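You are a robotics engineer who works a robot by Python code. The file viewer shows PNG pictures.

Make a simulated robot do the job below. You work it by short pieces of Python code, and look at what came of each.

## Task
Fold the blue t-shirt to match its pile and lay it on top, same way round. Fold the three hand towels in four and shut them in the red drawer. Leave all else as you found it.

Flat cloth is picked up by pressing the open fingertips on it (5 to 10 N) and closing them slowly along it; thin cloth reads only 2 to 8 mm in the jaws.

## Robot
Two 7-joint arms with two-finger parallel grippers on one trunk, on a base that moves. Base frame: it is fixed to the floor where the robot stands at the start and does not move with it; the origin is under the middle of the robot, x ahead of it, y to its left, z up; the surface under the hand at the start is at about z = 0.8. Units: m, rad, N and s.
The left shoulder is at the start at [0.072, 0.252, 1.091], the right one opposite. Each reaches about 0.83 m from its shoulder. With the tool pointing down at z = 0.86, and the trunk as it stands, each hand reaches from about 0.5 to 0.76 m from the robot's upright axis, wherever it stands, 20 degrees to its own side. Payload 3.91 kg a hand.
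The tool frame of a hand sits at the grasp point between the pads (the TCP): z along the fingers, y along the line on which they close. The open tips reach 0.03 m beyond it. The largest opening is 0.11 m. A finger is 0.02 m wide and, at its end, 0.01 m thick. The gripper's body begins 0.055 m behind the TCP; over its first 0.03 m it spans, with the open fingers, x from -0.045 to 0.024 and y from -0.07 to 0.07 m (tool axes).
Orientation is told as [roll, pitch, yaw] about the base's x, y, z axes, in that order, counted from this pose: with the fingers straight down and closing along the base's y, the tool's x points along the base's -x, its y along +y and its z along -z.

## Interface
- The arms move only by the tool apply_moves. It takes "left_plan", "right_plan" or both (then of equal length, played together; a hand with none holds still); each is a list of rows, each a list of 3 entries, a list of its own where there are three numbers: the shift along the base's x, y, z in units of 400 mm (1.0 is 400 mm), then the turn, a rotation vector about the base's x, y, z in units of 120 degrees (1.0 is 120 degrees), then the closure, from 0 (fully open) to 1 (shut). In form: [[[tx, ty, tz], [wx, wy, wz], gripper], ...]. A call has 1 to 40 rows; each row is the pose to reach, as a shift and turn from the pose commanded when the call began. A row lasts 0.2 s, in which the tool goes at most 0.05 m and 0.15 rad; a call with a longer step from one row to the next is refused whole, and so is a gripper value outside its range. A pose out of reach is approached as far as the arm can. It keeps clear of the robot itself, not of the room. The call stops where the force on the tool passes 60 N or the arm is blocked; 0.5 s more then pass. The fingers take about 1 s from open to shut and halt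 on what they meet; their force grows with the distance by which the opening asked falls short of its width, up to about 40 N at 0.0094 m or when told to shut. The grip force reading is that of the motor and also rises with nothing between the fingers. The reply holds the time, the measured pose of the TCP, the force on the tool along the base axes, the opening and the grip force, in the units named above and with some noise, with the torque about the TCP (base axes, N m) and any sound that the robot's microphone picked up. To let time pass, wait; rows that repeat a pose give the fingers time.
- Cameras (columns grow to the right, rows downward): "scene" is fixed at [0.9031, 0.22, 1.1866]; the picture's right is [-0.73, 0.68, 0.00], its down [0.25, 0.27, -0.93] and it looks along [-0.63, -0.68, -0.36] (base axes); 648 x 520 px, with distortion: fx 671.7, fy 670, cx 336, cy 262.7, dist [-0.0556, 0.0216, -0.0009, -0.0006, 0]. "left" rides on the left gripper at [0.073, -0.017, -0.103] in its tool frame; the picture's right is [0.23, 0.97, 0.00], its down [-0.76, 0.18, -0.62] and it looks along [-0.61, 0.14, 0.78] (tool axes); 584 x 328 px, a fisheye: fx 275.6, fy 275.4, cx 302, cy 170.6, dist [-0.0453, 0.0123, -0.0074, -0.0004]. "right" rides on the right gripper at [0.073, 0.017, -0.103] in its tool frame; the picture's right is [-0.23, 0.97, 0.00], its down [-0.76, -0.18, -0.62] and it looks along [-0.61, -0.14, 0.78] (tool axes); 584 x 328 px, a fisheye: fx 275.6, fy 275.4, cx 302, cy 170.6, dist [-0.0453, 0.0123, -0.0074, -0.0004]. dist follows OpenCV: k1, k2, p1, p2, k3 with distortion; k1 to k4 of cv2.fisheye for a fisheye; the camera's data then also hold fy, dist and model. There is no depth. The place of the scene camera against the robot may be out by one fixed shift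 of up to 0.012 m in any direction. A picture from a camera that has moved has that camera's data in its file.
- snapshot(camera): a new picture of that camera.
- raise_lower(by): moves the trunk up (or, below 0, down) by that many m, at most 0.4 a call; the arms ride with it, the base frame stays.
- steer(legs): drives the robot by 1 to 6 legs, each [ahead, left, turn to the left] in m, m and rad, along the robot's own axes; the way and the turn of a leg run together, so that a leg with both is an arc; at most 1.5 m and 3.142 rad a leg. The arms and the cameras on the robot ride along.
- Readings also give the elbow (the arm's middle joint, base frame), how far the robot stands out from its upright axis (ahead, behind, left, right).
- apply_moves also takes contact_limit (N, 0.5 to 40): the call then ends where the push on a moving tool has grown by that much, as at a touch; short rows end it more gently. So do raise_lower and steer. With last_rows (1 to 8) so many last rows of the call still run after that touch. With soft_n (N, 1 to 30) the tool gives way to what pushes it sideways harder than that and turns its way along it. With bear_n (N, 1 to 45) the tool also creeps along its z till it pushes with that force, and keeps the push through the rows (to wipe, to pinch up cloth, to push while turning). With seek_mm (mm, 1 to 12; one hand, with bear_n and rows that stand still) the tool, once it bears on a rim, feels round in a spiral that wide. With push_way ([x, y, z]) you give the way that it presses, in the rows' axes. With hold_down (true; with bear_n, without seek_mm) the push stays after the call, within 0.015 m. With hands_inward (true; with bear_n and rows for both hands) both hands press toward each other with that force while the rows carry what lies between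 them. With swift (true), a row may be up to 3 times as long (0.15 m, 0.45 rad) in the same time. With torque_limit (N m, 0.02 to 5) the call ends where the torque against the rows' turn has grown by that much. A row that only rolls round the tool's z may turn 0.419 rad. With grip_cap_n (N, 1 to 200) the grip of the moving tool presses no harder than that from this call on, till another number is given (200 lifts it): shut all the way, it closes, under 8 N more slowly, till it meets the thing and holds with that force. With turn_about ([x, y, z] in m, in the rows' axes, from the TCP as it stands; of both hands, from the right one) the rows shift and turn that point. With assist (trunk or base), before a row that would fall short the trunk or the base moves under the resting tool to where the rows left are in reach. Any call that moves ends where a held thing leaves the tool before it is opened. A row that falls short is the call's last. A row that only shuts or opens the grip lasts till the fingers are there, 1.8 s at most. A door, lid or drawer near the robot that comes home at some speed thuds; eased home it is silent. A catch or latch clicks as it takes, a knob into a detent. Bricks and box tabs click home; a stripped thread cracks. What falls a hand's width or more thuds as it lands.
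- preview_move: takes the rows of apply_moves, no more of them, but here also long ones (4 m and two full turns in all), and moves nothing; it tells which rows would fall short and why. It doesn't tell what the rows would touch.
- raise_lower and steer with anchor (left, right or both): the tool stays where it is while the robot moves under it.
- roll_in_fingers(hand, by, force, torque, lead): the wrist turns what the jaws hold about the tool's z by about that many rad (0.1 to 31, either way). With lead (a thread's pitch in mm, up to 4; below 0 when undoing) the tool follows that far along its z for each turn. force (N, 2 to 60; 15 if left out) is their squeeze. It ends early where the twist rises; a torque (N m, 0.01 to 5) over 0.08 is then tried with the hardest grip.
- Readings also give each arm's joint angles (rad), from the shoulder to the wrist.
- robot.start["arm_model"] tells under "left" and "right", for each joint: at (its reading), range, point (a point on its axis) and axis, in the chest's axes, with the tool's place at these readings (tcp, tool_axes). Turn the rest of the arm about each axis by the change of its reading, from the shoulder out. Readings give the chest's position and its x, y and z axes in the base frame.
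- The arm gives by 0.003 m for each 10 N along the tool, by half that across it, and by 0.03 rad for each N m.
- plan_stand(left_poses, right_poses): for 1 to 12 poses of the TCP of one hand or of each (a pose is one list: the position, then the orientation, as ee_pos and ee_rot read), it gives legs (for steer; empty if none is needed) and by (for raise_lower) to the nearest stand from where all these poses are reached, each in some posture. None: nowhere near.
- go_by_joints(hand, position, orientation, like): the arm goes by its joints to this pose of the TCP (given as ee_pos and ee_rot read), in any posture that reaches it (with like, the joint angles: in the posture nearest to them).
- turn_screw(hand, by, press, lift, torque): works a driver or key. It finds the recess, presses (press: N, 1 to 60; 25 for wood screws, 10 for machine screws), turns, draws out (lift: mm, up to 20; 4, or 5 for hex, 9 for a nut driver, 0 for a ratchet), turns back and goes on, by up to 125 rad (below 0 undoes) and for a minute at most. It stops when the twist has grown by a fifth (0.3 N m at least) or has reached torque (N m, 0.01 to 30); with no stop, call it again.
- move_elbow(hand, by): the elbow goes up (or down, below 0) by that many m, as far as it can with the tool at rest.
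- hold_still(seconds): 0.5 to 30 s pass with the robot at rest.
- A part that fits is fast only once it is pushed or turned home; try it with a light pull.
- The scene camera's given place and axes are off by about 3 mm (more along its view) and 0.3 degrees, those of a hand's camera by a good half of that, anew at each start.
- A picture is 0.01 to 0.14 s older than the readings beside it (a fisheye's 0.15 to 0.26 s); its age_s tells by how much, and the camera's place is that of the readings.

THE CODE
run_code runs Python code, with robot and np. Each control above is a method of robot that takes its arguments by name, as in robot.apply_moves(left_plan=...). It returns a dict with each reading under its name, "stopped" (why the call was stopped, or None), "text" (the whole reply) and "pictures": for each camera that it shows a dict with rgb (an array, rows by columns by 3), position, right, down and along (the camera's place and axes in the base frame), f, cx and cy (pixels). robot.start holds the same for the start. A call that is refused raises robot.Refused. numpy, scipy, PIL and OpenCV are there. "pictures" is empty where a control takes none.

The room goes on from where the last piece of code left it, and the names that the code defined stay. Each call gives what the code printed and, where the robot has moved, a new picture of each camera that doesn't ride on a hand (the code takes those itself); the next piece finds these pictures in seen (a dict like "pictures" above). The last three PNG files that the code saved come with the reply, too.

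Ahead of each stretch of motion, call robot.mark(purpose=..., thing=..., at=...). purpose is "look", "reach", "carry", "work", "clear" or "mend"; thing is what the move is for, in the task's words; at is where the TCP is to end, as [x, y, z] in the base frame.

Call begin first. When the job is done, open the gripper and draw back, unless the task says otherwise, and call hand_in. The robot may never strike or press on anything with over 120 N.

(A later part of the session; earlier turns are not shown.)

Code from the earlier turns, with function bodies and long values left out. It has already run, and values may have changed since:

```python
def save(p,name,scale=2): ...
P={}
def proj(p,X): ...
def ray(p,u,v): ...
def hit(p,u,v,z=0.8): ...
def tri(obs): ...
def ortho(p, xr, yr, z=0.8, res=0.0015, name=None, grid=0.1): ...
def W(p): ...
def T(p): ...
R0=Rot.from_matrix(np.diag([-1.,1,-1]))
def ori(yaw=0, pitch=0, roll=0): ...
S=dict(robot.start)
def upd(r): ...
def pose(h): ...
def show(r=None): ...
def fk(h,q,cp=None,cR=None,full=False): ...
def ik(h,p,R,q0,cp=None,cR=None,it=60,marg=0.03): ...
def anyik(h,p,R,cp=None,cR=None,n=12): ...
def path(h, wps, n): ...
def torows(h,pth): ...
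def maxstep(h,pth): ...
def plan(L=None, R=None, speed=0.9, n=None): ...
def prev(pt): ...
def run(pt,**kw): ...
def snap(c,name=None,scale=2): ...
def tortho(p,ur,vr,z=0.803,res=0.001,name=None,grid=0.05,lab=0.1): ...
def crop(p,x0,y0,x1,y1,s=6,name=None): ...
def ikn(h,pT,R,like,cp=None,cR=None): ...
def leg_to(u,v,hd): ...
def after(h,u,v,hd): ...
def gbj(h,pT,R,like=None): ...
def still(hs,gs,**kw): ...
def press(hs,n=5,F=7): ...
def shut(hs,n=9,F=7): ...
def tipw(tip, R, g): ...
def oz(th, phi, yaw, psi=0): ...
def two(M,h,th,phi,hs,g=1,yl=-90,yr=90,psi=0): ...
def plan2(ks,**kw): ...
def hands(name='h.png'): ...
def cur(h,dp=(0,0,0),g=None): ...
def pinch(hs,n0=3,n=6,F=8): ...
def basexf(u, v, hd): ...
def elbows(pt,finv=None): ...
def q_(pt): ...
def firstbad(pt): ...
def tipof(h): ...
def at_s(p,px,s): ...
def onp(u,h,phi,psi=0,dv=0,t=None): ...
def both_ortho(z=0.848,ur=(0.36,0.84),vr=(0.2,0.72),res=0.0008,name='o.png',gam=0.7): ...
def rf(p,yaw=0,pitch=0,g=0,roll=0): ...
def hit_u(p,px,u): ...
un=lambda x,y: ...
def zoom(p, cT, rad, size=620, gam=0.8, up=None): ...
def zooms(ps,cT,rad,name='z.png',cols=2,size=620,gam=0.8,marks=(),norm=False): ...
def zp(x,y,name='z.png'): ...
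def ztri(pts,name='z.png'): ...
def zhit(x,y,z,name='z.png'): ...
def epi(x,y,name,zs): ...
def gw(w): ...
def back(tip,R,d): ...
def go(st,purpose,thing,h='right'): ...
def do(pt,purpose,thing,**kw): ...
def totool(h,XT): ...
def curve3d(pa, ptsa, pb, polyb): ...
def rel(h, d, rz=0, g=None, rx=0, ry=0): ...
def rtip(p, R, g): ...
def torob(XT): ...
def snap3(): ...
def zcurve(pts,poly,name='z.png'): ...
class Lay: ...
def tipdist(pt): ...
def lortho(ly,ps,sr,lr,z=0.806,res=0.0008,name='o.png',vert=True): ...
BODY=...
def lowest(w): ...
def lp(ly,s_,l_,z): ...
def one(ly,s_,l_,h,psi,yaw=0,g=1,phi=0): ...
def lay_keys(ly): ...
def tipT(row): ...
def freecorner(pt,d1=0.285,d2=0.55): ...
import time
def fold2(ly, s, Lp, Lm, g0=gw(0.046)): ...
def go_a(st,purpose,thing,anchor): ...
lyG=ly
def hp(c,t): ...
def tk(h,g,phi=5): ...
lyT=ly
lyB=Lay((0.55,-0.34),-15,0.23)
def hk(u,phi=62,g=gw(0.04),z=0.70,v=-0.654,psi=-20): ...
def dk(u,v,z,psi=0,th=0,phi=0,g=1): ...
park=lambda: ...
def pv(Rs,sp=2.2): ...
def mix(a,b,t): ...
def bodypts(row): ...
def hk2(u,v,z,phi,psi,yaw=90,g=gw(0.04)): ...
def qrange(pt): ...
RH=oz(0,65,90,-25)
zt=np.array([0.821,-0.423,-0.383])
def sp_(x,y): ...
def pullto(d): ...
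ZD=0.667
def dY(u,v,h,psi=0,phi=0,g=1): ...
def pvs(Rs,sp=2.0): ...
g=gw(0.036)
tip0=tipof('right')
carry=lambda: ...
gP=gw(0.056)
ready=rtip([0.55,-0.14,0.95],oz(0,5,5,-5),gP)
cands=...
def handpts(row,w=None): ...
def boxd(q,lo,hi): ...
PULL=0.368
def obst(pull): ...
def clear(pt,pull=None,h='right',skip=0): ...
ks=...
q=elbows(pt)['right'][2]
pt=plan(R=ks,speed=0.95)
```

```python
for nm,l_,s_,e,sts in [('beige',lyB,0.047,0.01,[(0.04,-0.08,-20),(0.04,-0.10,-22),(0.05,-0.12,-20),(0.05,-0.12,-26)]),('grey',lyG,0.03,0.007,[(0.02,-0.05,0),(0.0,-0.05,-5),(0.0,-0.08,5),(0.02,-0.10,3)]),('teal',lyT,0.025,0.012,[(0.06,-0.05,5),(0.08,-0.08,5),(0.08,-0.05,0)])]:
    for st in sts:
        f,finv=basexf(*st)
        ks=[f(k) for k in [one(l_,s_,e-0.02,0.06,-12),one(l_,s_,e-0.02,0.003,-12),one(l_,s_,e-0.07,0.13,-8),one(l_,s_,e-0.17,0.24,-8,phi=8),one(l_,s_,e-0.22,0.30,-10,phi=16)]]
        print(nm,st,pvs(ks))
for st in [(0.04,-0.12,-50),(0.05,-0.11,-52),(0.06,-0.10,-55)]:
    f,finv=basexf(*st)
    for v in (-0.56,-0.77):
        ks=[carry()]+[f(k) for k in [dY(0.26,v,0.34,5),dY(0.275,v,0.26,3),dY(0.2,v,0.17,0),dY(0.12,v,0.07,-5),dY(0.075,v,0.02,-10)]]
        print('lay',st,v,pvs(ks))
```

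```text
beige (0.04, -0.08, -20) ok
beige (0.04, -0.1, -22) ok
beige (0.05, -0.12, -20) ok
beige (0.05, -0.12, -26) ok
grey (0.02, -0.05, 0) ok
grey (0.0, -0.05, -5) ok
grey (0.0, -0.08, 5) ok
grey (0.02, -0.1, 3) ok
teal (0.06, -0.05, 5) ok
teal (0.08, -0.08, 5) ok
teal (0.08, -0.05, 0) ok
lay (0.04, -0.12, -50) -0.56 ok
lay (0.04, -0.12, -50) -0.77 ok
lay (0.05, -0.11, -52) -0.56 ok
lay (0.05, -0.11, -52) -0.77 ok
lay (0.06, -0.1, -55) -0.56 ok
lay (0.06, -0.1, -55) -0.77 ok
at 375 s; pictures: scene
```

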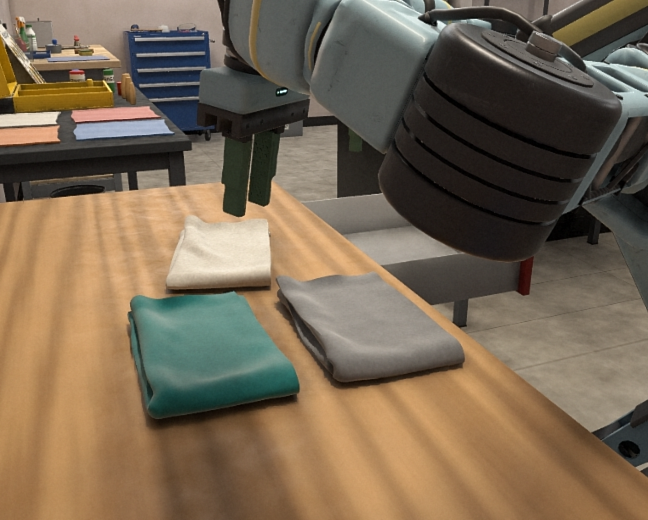

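```python
go((0.05,-0.12,-24),'reach','beige hand towel: face it')
pt=plan(R=[one(lyB,0.047,0.01-0.014,0.055,-12,0,gP)],speed=0.9)
print(firstbad(pt))
do(pt,'reach','beige hand towel: middle of its closed end')
time.sleep(0.4)
snap3(); hands()
lortho(lyB,[P['right'],P['scene']],(-0.08,0.18),(-0.15,0.1),z=0.816,res=0.0005,name='o.png')
```

```text
left T [0.5829 0.1045 1.0296] rpy [ -0.2 -10.3 -23.6] F [-0.8  0.7 -0.2] w 0.0304 gf 0.1 q [ 2.69  1.5  -1.76  2.17  1.72 -1.74  0.68]
right T [ 0.4961 -0.4678  0.9817] rpy [ -5.1  -4.2 -19. ] F [ 0.1 -0.1 -0.9] w 0.0568 gf 0.0 q [ 2.16  0.52 -1.42  1.65  1.53 -1.78  1.04]
base T [ 0.055 -0.122] hd -23.6 chest [ 0.106 -0.14   1.102] t 377.1
ok
   right joints allow a turn about the tool's z of : [2.094, -3.84]
left T [0.583  0.104  1.0297] rpy [ -0.1 -10.2 -23.6] F [-0.9  0.4 -0.1] w 0.0304 gf 0.1 q [ 2.69  1.5  -1.76  2.17  1.72 -1.74  0.68]
right T [ 0.5963 -0.3504  0.8878] rpy [-12.1   0.  -15. ] F [ 0.  -0.1 -0.9] w 0.0568 gf 0.0 q [ 2.06 -0.04 -1.56  1.    1.4  -1.72  0.89]
base T [ 0.055 -0.122] hd -23.6 chest [ 0.106 -0.141  1.101] t 378.7
at 379 s; pictures: scene, h.png, o.png
```

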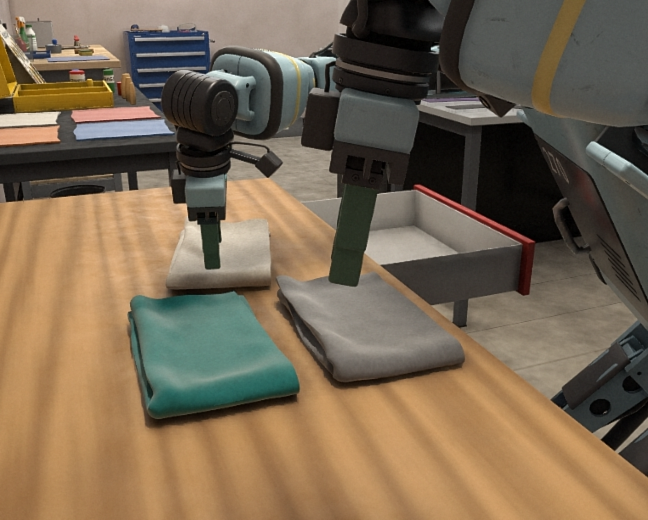

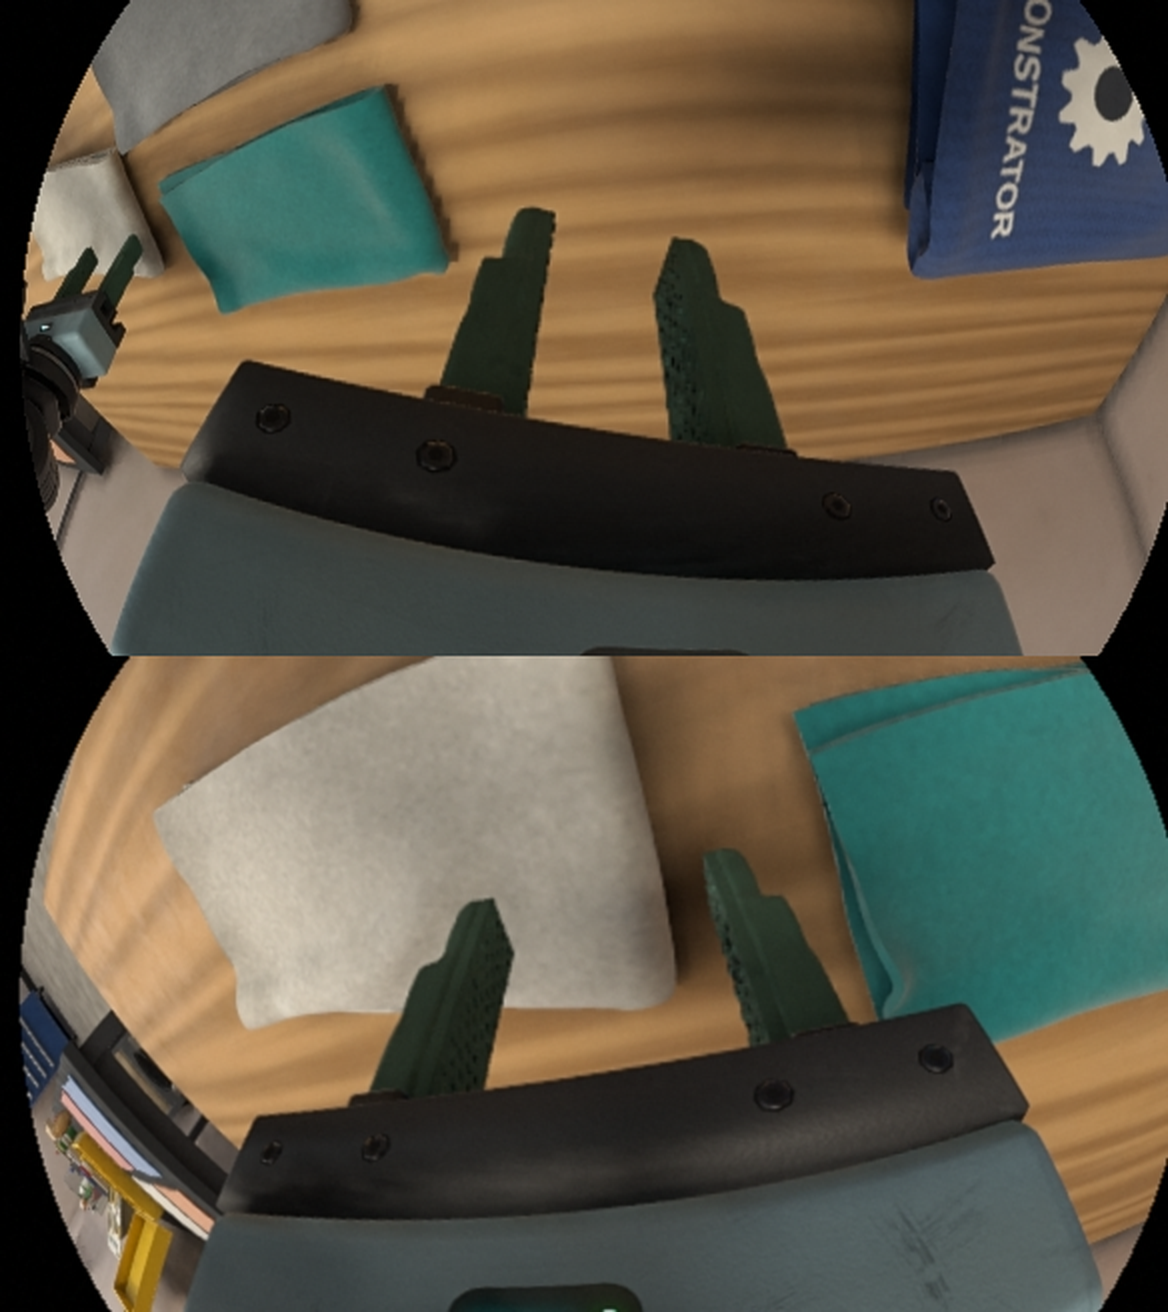

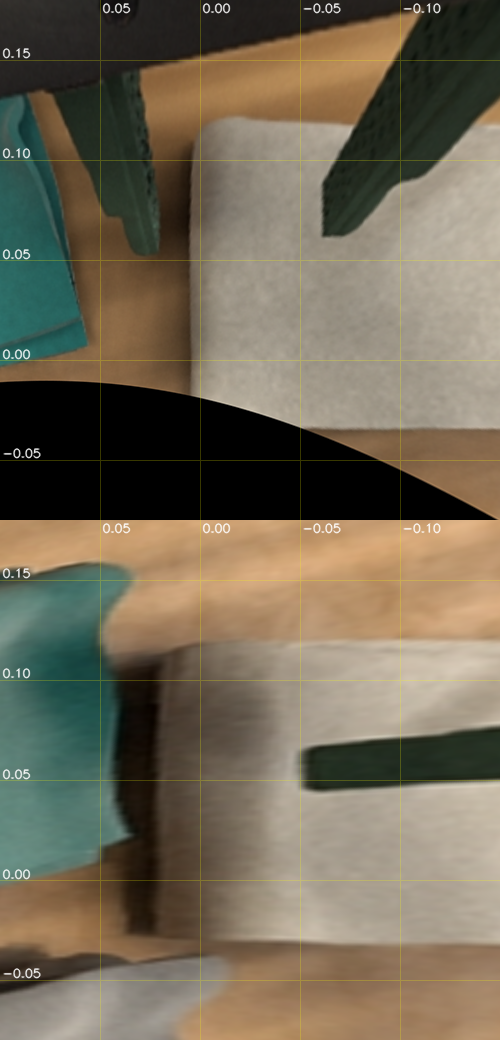

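```python
pt=plan(R=[one(lyB,0.043,-0.017,0.010,-12,0,gP)],speed=0.45)
do(pt,'reach','beige hand towel: middle of its closed end')
robot.mark(purpose='reach',thing='beige hand towel: pinch the fold',at=list(S['right_ee_pos']))
pinch(('right',),n0=3,n=6,F=7)
print(S['right_grip_width'], lyB.loc(tipof('right')), tipof('right'))
snap3(); hands()
crop(P['scene'],150,190,300,310,7,'c1.png')
```

```text
right joints allow a turn about the tool's z of : [2.094, -3.84]
left T [0.5833 0.1045 1.0294] rpy [ -0.2 -10.2 -23.6] F [-0.7  0.5 -0.1] w 0.0304 gf 0.0 q [ 2.69  1.5  -1.76  2.17  1.72 -1.74  0.68]
right T [ 0.5891 -0.3615  0.8441] rpy [-12.1  -0.1 -14.9] F [ 0.4  0.4 -0.3] w 0.0568 gf 0.0 q [ 1.99  0.   -1.59  1.05  1.35 -1.67  0.9 ]
base T [ 0.055 -0.122] hd -23.5 chest [ 0.107 -0.14   1.101] t 379.6
   left_mean force : [-0.5, 0.83, -0.16]
   right_mean force : [-0.65, -1.45, 6.87]
   right joints allow a turn about the tool's z of : [2.094, -3.84]
left T [0.5828 0.1046 1.0296] rpy [ -0.2 -10.3 -23.6] F [-0.8  0.6 -0.2] w 0.0304 gf 0.1 q [ 2.69  1.5  -1.76  2.17  1.72 -1.74  0.68]
right T [ 0.5883 -0.3636  0.8415] rpy [-12.7  -0.1 -14.9] F [ 0.9 -2.4  7.5] w 0.0143 gf 39.2 q [ 1.98 -0.   -1.59  1.05  1.34 -1.67  0.9 ]
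base T [ 0.055 -0.122] hd -23.5 chest [ 0.106 -0.14   1.101] t 382.8
0.0143 [ 0.0432 -0.0194] [ 0.58666452 -0.36992089  0.8122297 ]
at 383 s; pictures: scene, h.png, c1.png
```

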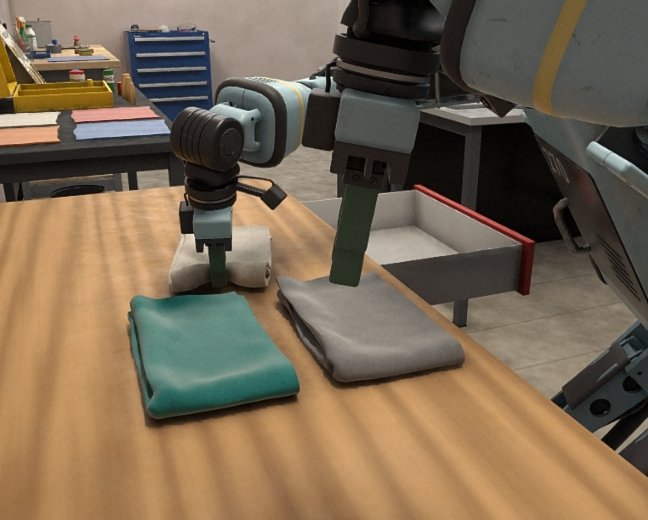

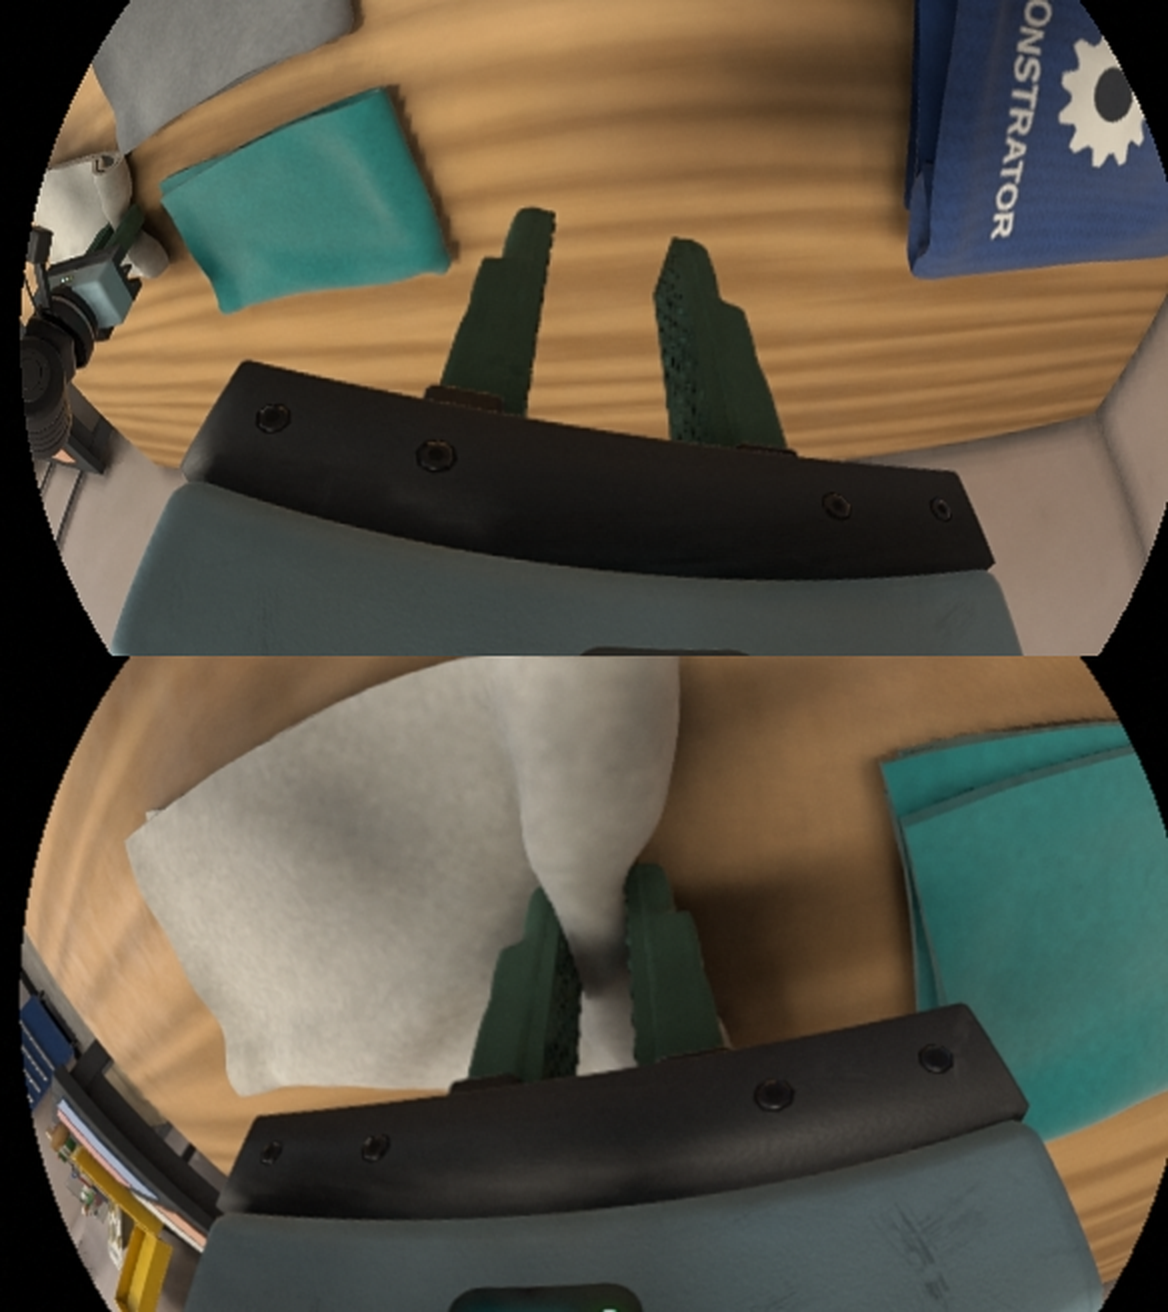

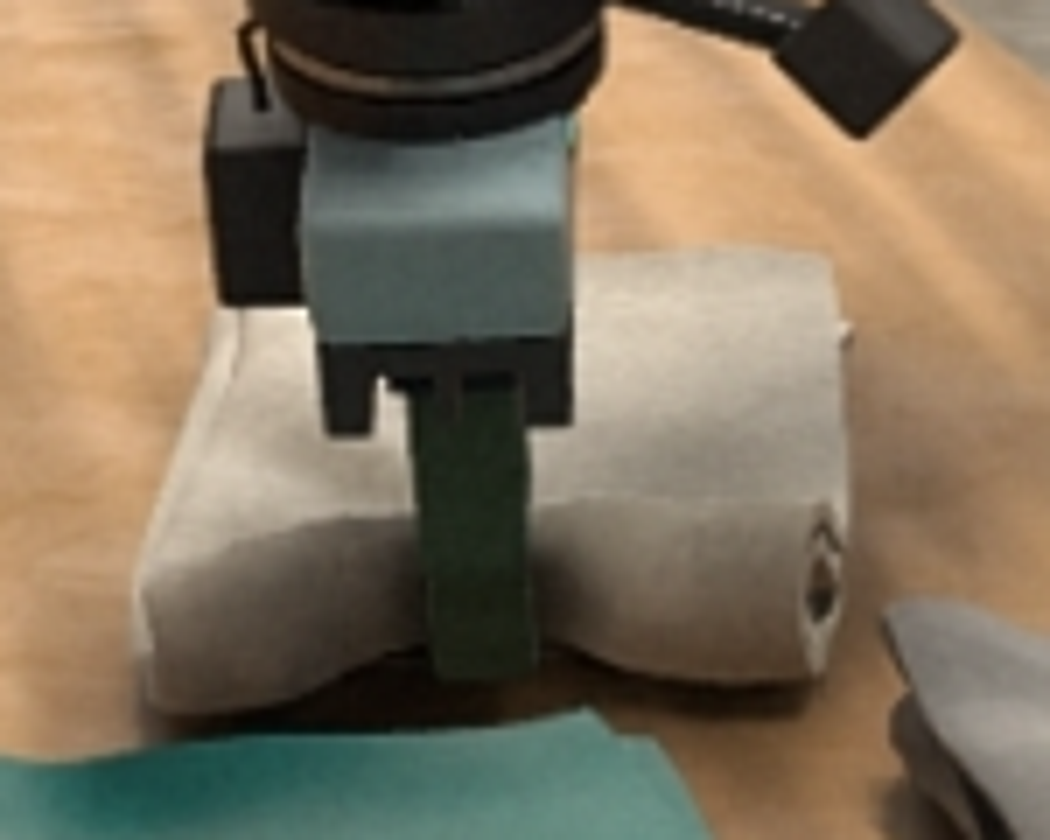

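```python
e=0.004
ks=[one(lyB,0.043,e-0.03,0.05,-11),one(lyB,0.043,e-0.075,0.14,-8),one(lyB,0.04,e-0.16,0.24,-6,phi=8),one(lyB,0.02,e-0.20,0.30,-6,phi=15)]
pt=plan(R=ks,speed=0.6)
print(firstbad(pt))
do(pt,'carry','beige hand towel: lift it for the drawer')
time.sleep(1.0)
snap3(); hands()
zooms([P['scene'],P['left']],tipof('right')-[0,0,0.12],0.17,'z.png',cols=2,size=620,gam=0.8)
```

```text
ok
   right joints allow a turn about the tool's z of : [2.269, -3.665]
left T [0.5833 0.1046 1.0294] rpy [ -0.2 -10.2 -23.6] F [-0.8  0.6 -0.1] w 0.0304 gf 0.1 q [ 2.69  1.5  -1.76  2.17  1.72 -1.74  0.68]
right T [ 0.5125 -0.5277  1.1287] rpy [ -5.3 -14.5 -14.9] F [ 0.5 -0.1 -1.4] w 0.0138 gf 37.7 q [ 2.46  0.56 -1.44  1.47  1.6  -1.8   0.77]
base T [ 0.055 -0.122] hd -23.5 chest [ 0.107 -0.14   1.102] t 386.3
at 388 s; pictures: scene, h.png, z.png
```

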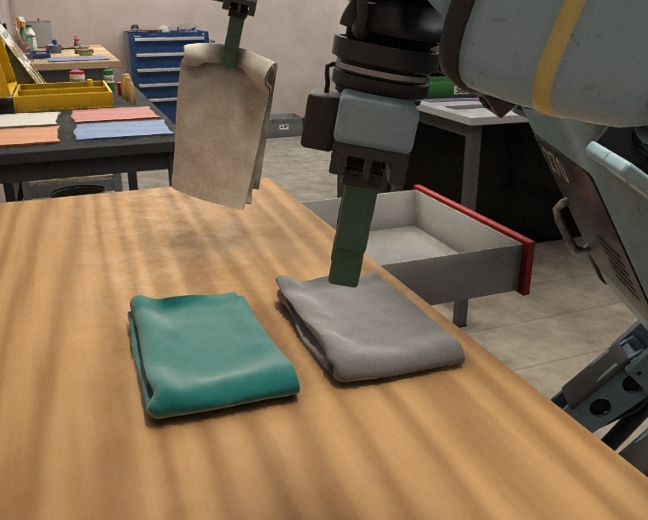

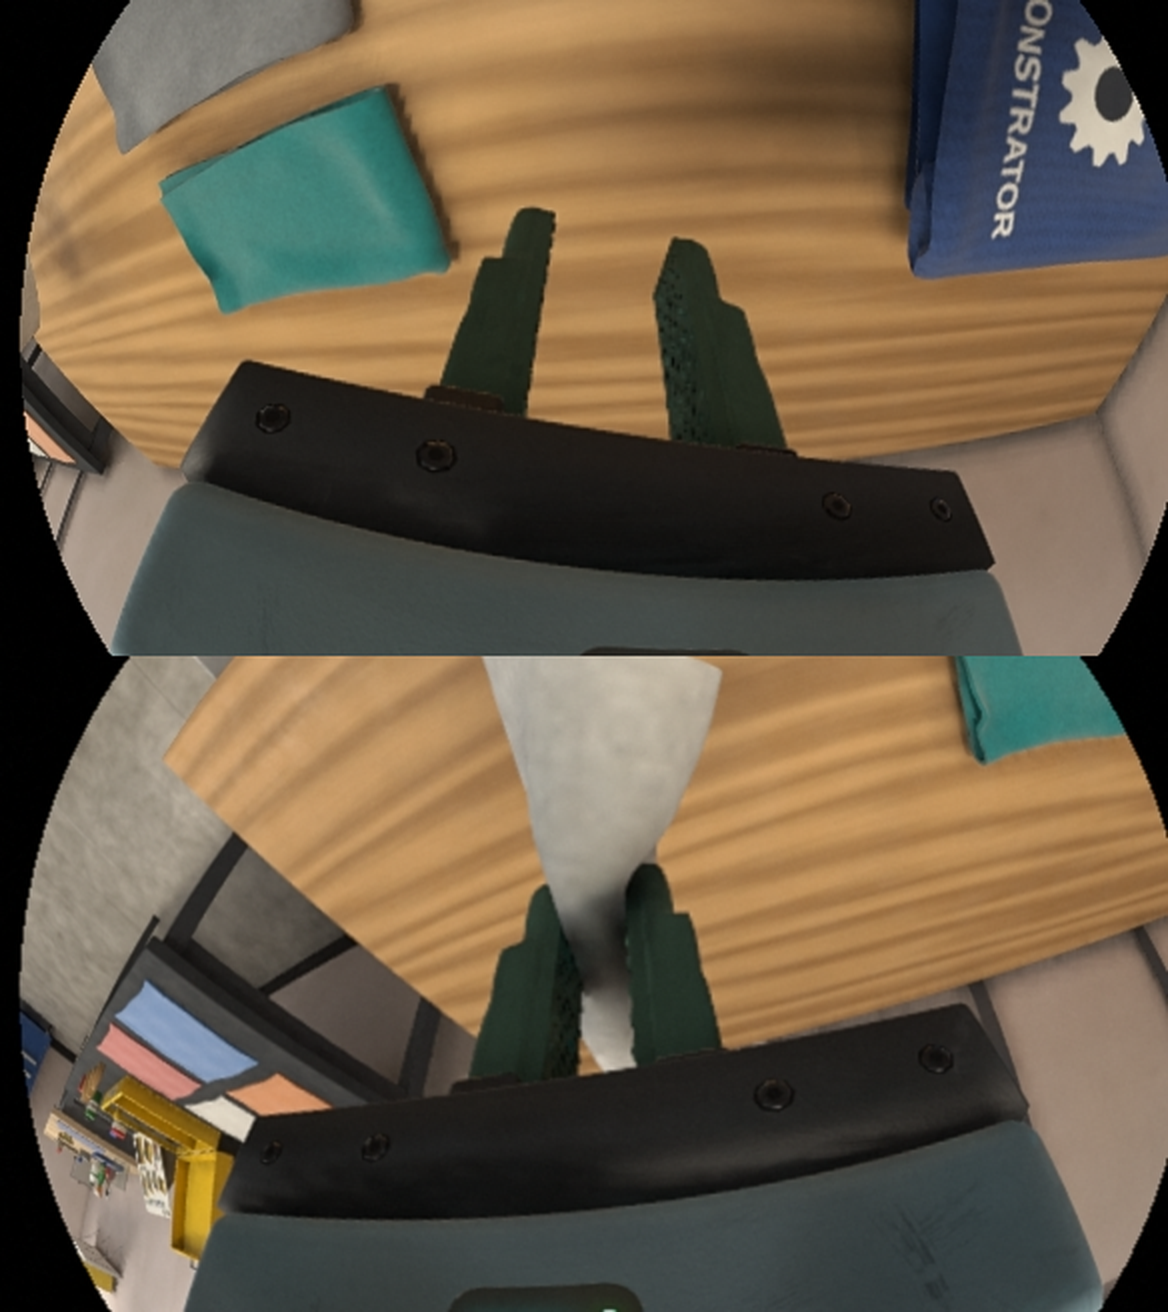

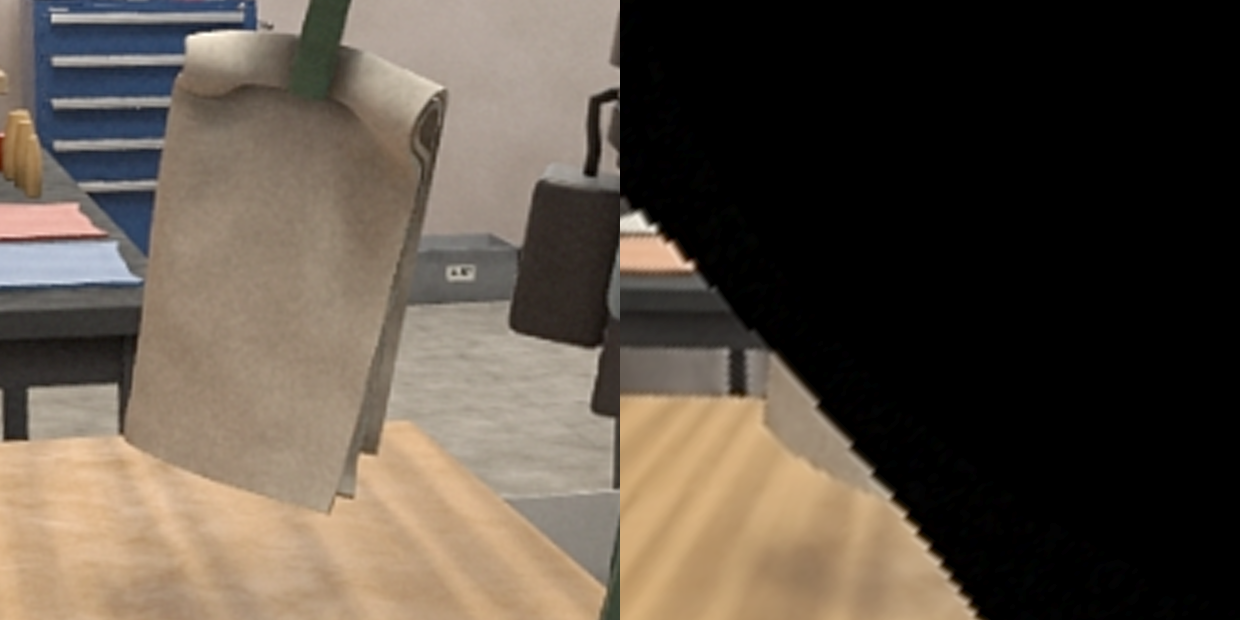

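```python
stL=(0.05,-0.115,-52)
go(stL,'carry','beige hand towel: to the red drawer')
vB=-0.768
ks=[dY(0.255,vB,0.345,3),dY(0.27,vB,0.275,-4)]
pt=plan(R=ks,speed=0.75)
print(firstbad(pt),len(pt['right']),np.round([tipT(r) for r in pt['right'][::3]],3))
```

```text
left T [ 0.6199 -0.1692  1.0294] rpy [ -0.2 -10.2 -52.3] F [-0.5  0.9 -0.1] w 0.0304 gf 0.1 q [ 2.69  1.5  -1.76  2.17  1.72 -1.74  0.68]
right T [ 0.2541 -0.6897  1.1284] rpy [ -5.1 -14.6 -43.7] F [ 0.2 -0.3 -1.6] w 0.0133 gf 35.9 q [ 2.46  0.56 -1.44  1.48  1.6  -1.8   0.77]
base T [ 0.047 -0.114] hd -52.3 chest [ 0.084 -0.155  1.102] t 389.9
ok 23 [[ 0.256 -0.702  1.099]
 [ 0.254 -0.716  1.097]
 [ 0.252 -0.728  1.091]
 [ 0.252 -0.738  1.082]
 [ 0.252 -0.747  1.07 ]
 [ 0.253 -0.755  1.052]
 [ 0.254 -0.763  1.03 ]
 [ 0.261 -0.769  0.986]]
at 390 s; pictures: scene
```

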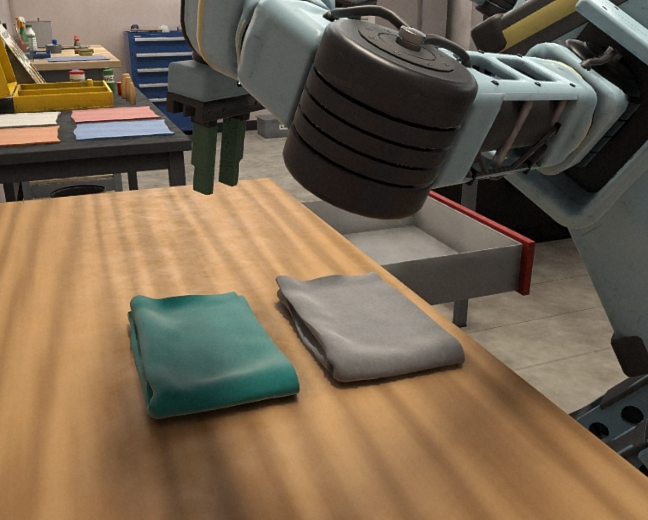

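```python
do(pt,'carry','beige hand towel: into the red drawer')
time.sleep(1.0)
snap3(); hands()
zooms([P['scene'],P['right']],(0.24,-0.76,0.74),0.17,'z.png',cols=2,size=620,gam=0.8)
```

```text
right joints allow a turn about the tool's z of : [4.887, -1.047]
left T [ 0.6199 -0.1693  1.0294] rpy [ -0.2 -10.2 -52.3] F [-0.4  0.9 -0.1] w 0.0304 gf 0.0 q [ 2.7   1.5  -1.75  2.16  1.73 -1.74  0.68]
right T [ 0.2677 -0.7686  0.971 ] rpy [-4.2 -0.1 89.9] F [ 0.6 -0.3 -1.5] w 0.0122 gf 31.2 q [ 2.18  0.51 -1.47  1.1   1.59 -1.66 -1.88]
base T [ 0.047 -0.114] hd -52.3 chest [ 0.085 -0.155  1.099] t 398.6
at 400 s; pictures: scene, h.png, z.png
```

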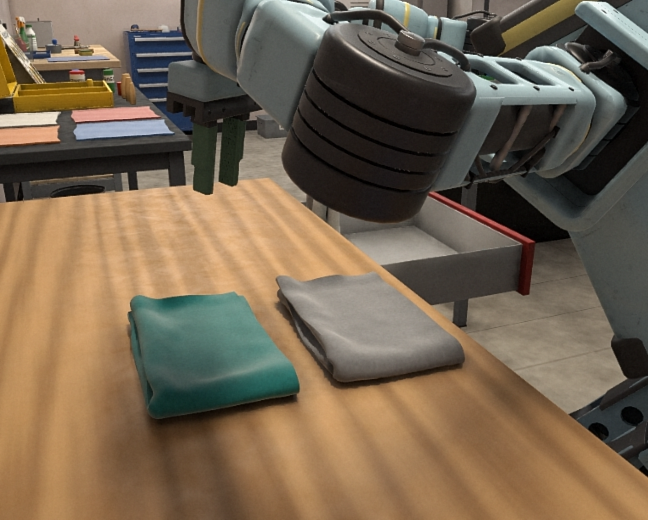

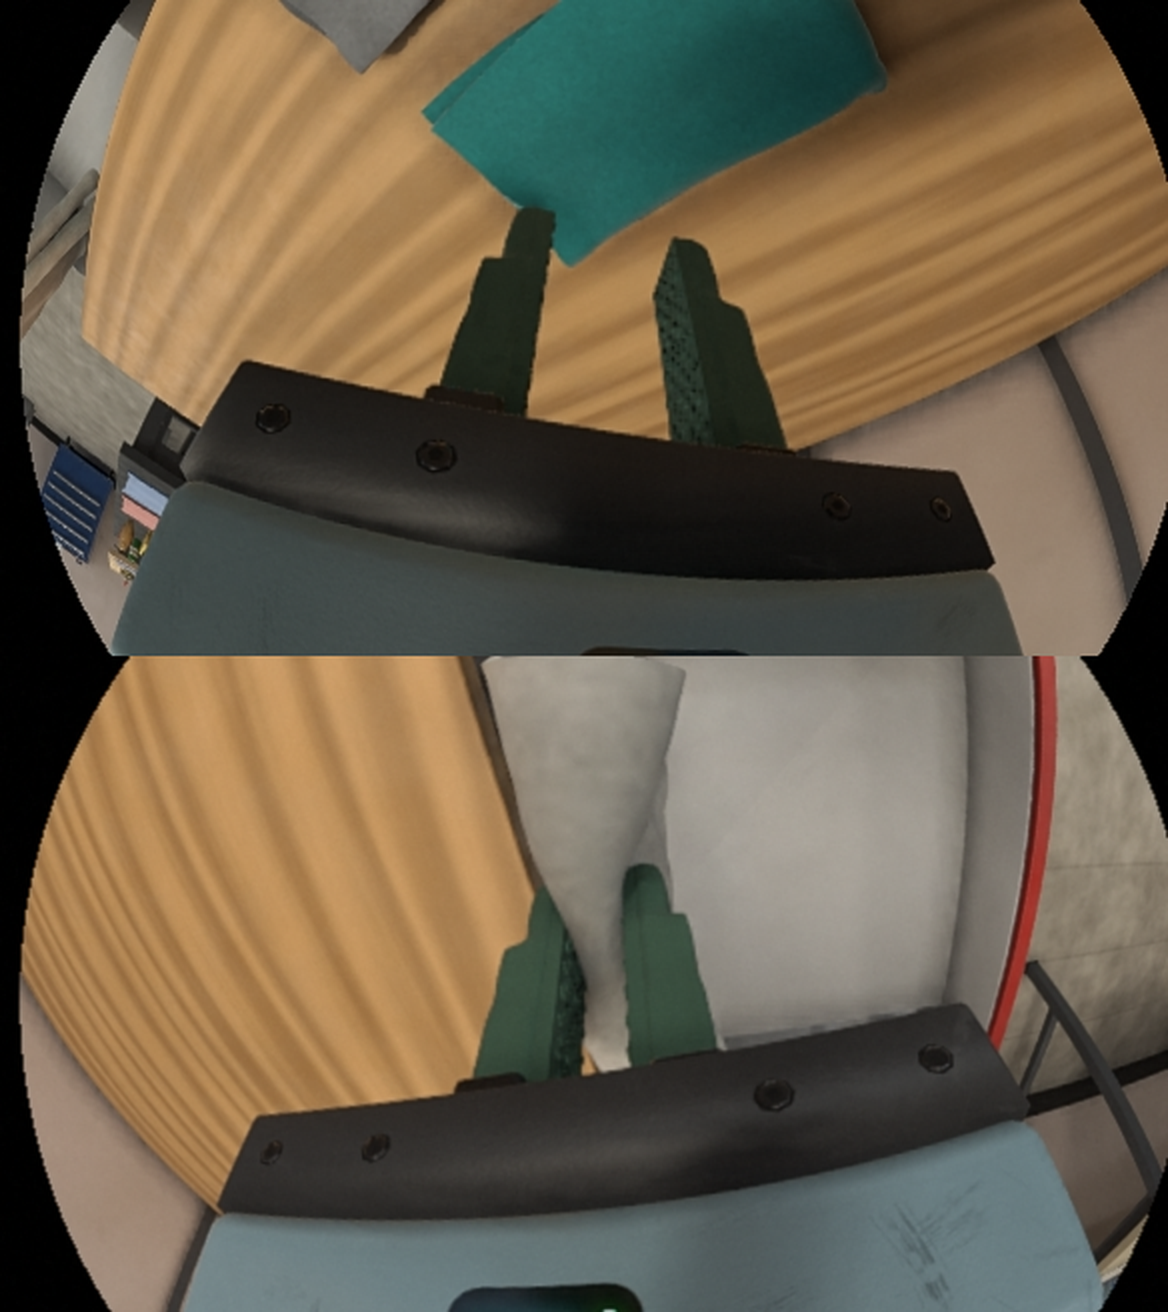

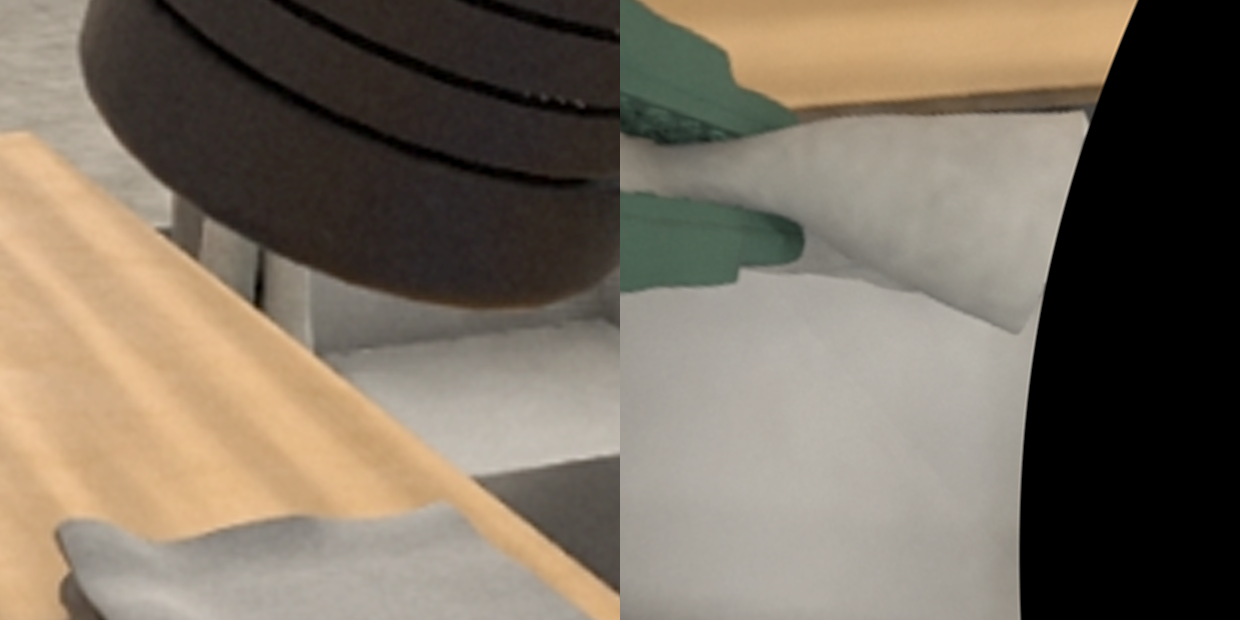

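```python
zooms([P['scene'],P['left']],(0.27,-0.72,0.76),0.12,'z.png',cols=2,size=620,gam=0.8)
def hit_v(p,px,v):
    a=T(hit(p,px[0],px[1],0.0)); o=T(p['position']); t=(v-o[1])/(a[1]-o[1]); return np.round(o+t*(a-o),3)
print(hit_v(P['left'],(48,86),-0.69),hit_v(P['left'],(48,86),-0.77))
print(hit_v(P['scene'],(340,233),-0.69),hit_v(P['scene'],(340,233),-0.85))
```

```text
[ 0.286 -0.69   0.733] [ 0.25 -0.77  0.68]
[ 0.268 -0.69   0.742] [ 0.202 -0.85   0.683]
at 400 s; pictures: z.png
```

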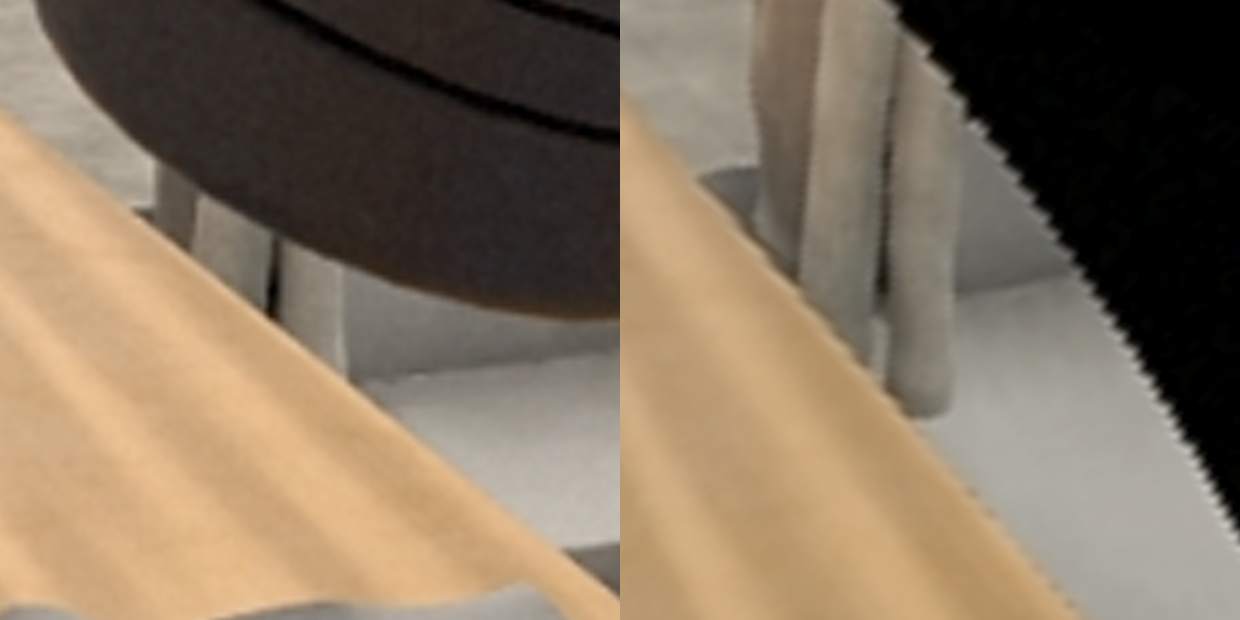

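```python
def layks(v,h0=0.0,du=0.0):
    return [dY(0.282+du,v,h0+0.242,-8),dY(0.258+du,v,h0+0.215,-13),dY(0.218+du,v,h0+0.19,-16),dY(0.168+du,v,h0+0.145,-16),dY(0.117+du,v,h0+0.075,-10),dY(0.092+du,v,h0+0.02,-4)]
pt=plan(R=layks(vB),speed=0.5)
print(firstbad(pt),len(pt['right']),clear(pt))
if min(x[0] for x in clear(pt).values())>0.012:
    do(pt,'carry','beige hand towel: lay it in the red drawer')
    time.sleep(0.5)
    snap3(); hands()
    zooms([P['scene'],P['left']],(0.2,-0.76,0.70),0.17,'z.png',cols=2,size=620,gam=0.8)
```

```text
ok 14 {'front': (0.019, 13), 'bar': (0.083, 13), 'wallL': (0.267, 13), 'wallR': (0.039, 13), 'table': (0.105, 2)}
   right joints allow a turn about the tool's z of : [4.887, -1.047]
left T [ 0.6198 -0.1688  1.0296] rpy [ -0.2 -10.3 -52.3] F [-0.4  1.  -0.1] w 0.0304 gf 0.0 q [ 2.69  1.5  -1.76  2.17  1.72 -1.74  0.68]
right T [ 0.0904 -0.7681  0.7193] rpy [-4.4  0.5 90.4] F [-0.1  0.1  2.2] w 0.012 gf 30.8 q [ 1.7   0.96 -1.54  1.48  1.39 -1.18 -1.95]
base T [ 0.047 -0.114] hd -52.3 chest [ 0.084 -0.154  1.102] t 406.0
at 406 s; pictures: scene, h.png, z.png
```

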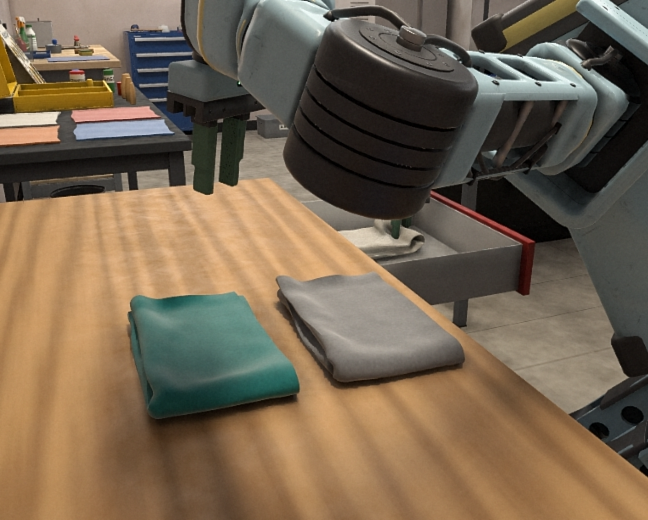

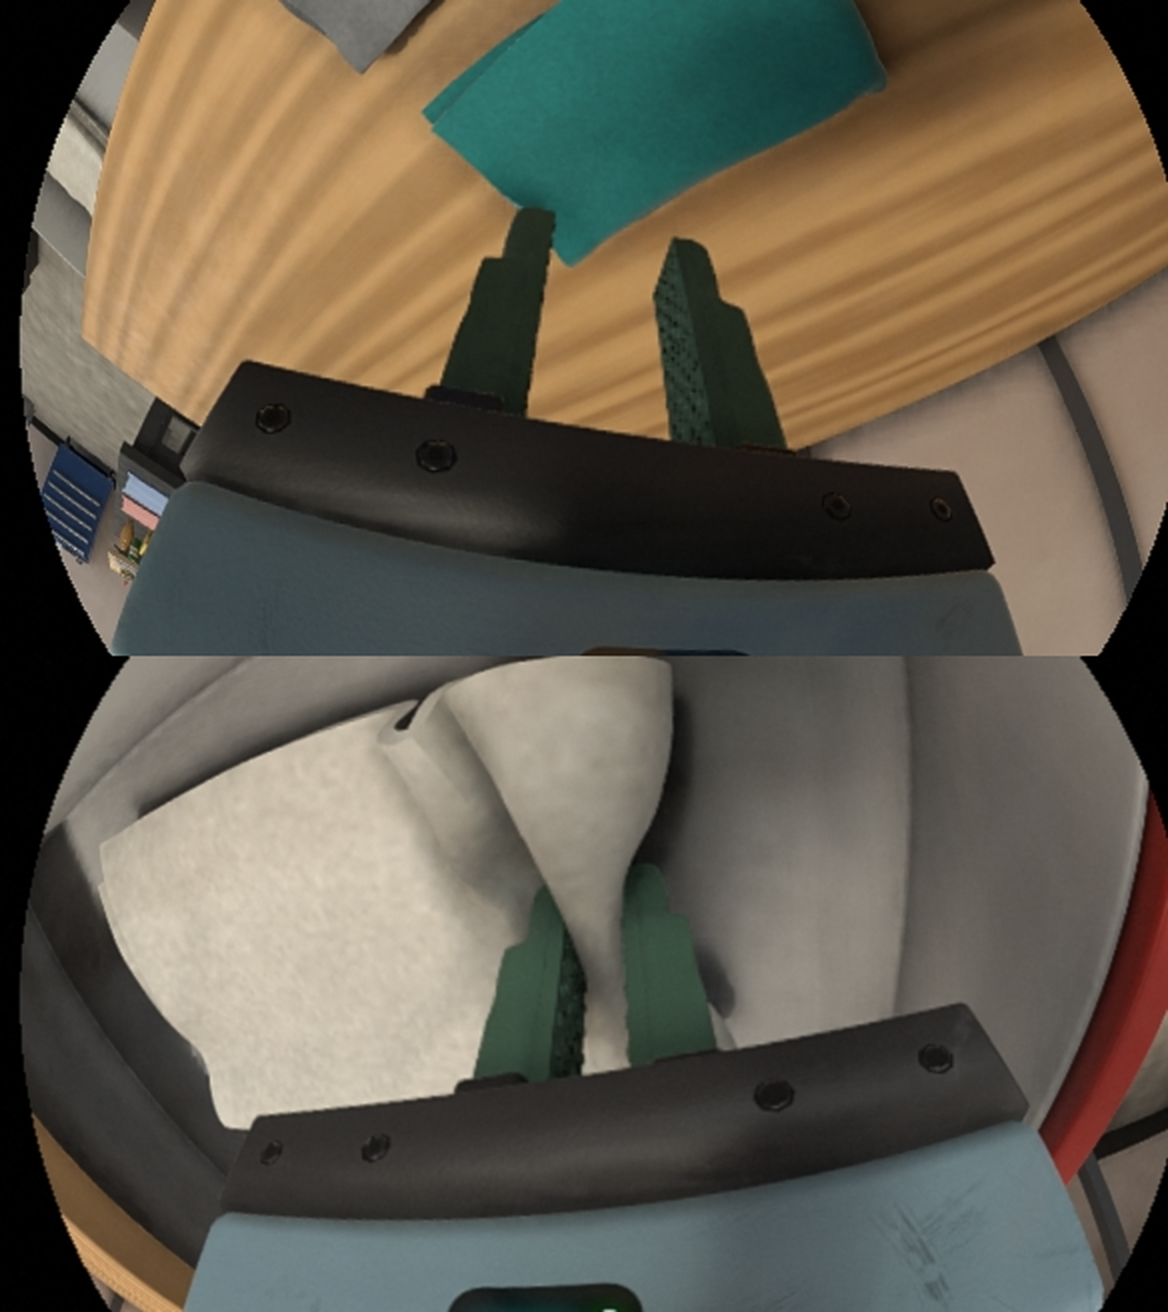

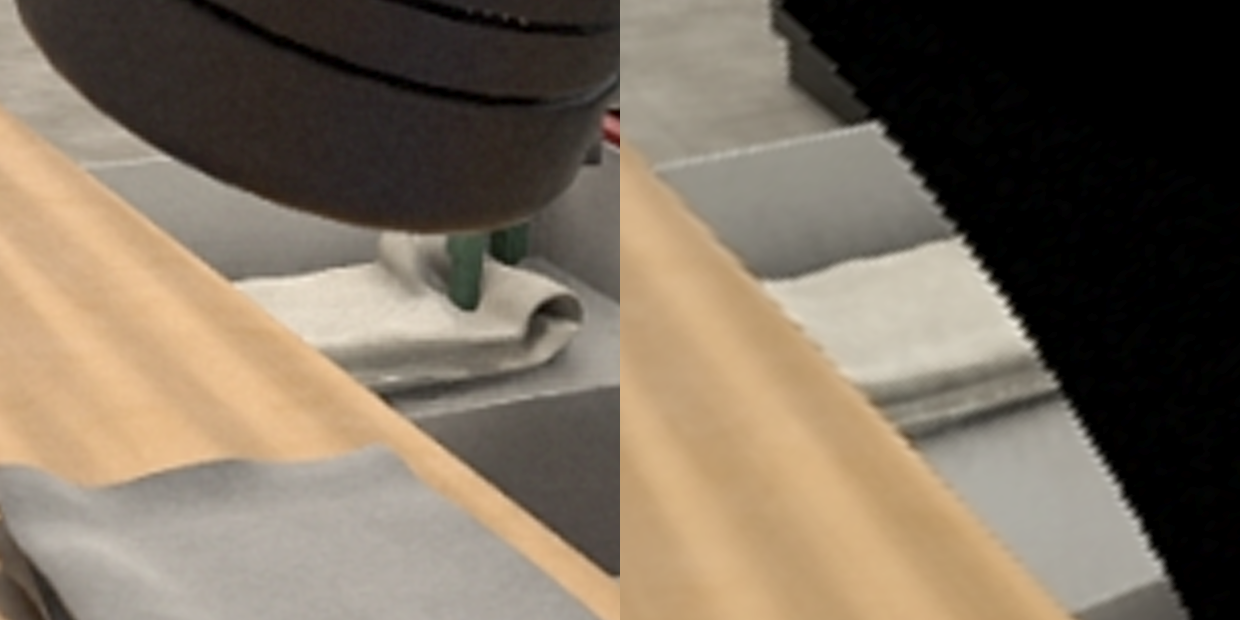

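```python
tortho(P['right'],(-0.02,0.40),(-0.90,-0.60),z=ZD+0.016,res=0.0005,name='o.png')
```

```text
at 406 s; pictures: o.png
```

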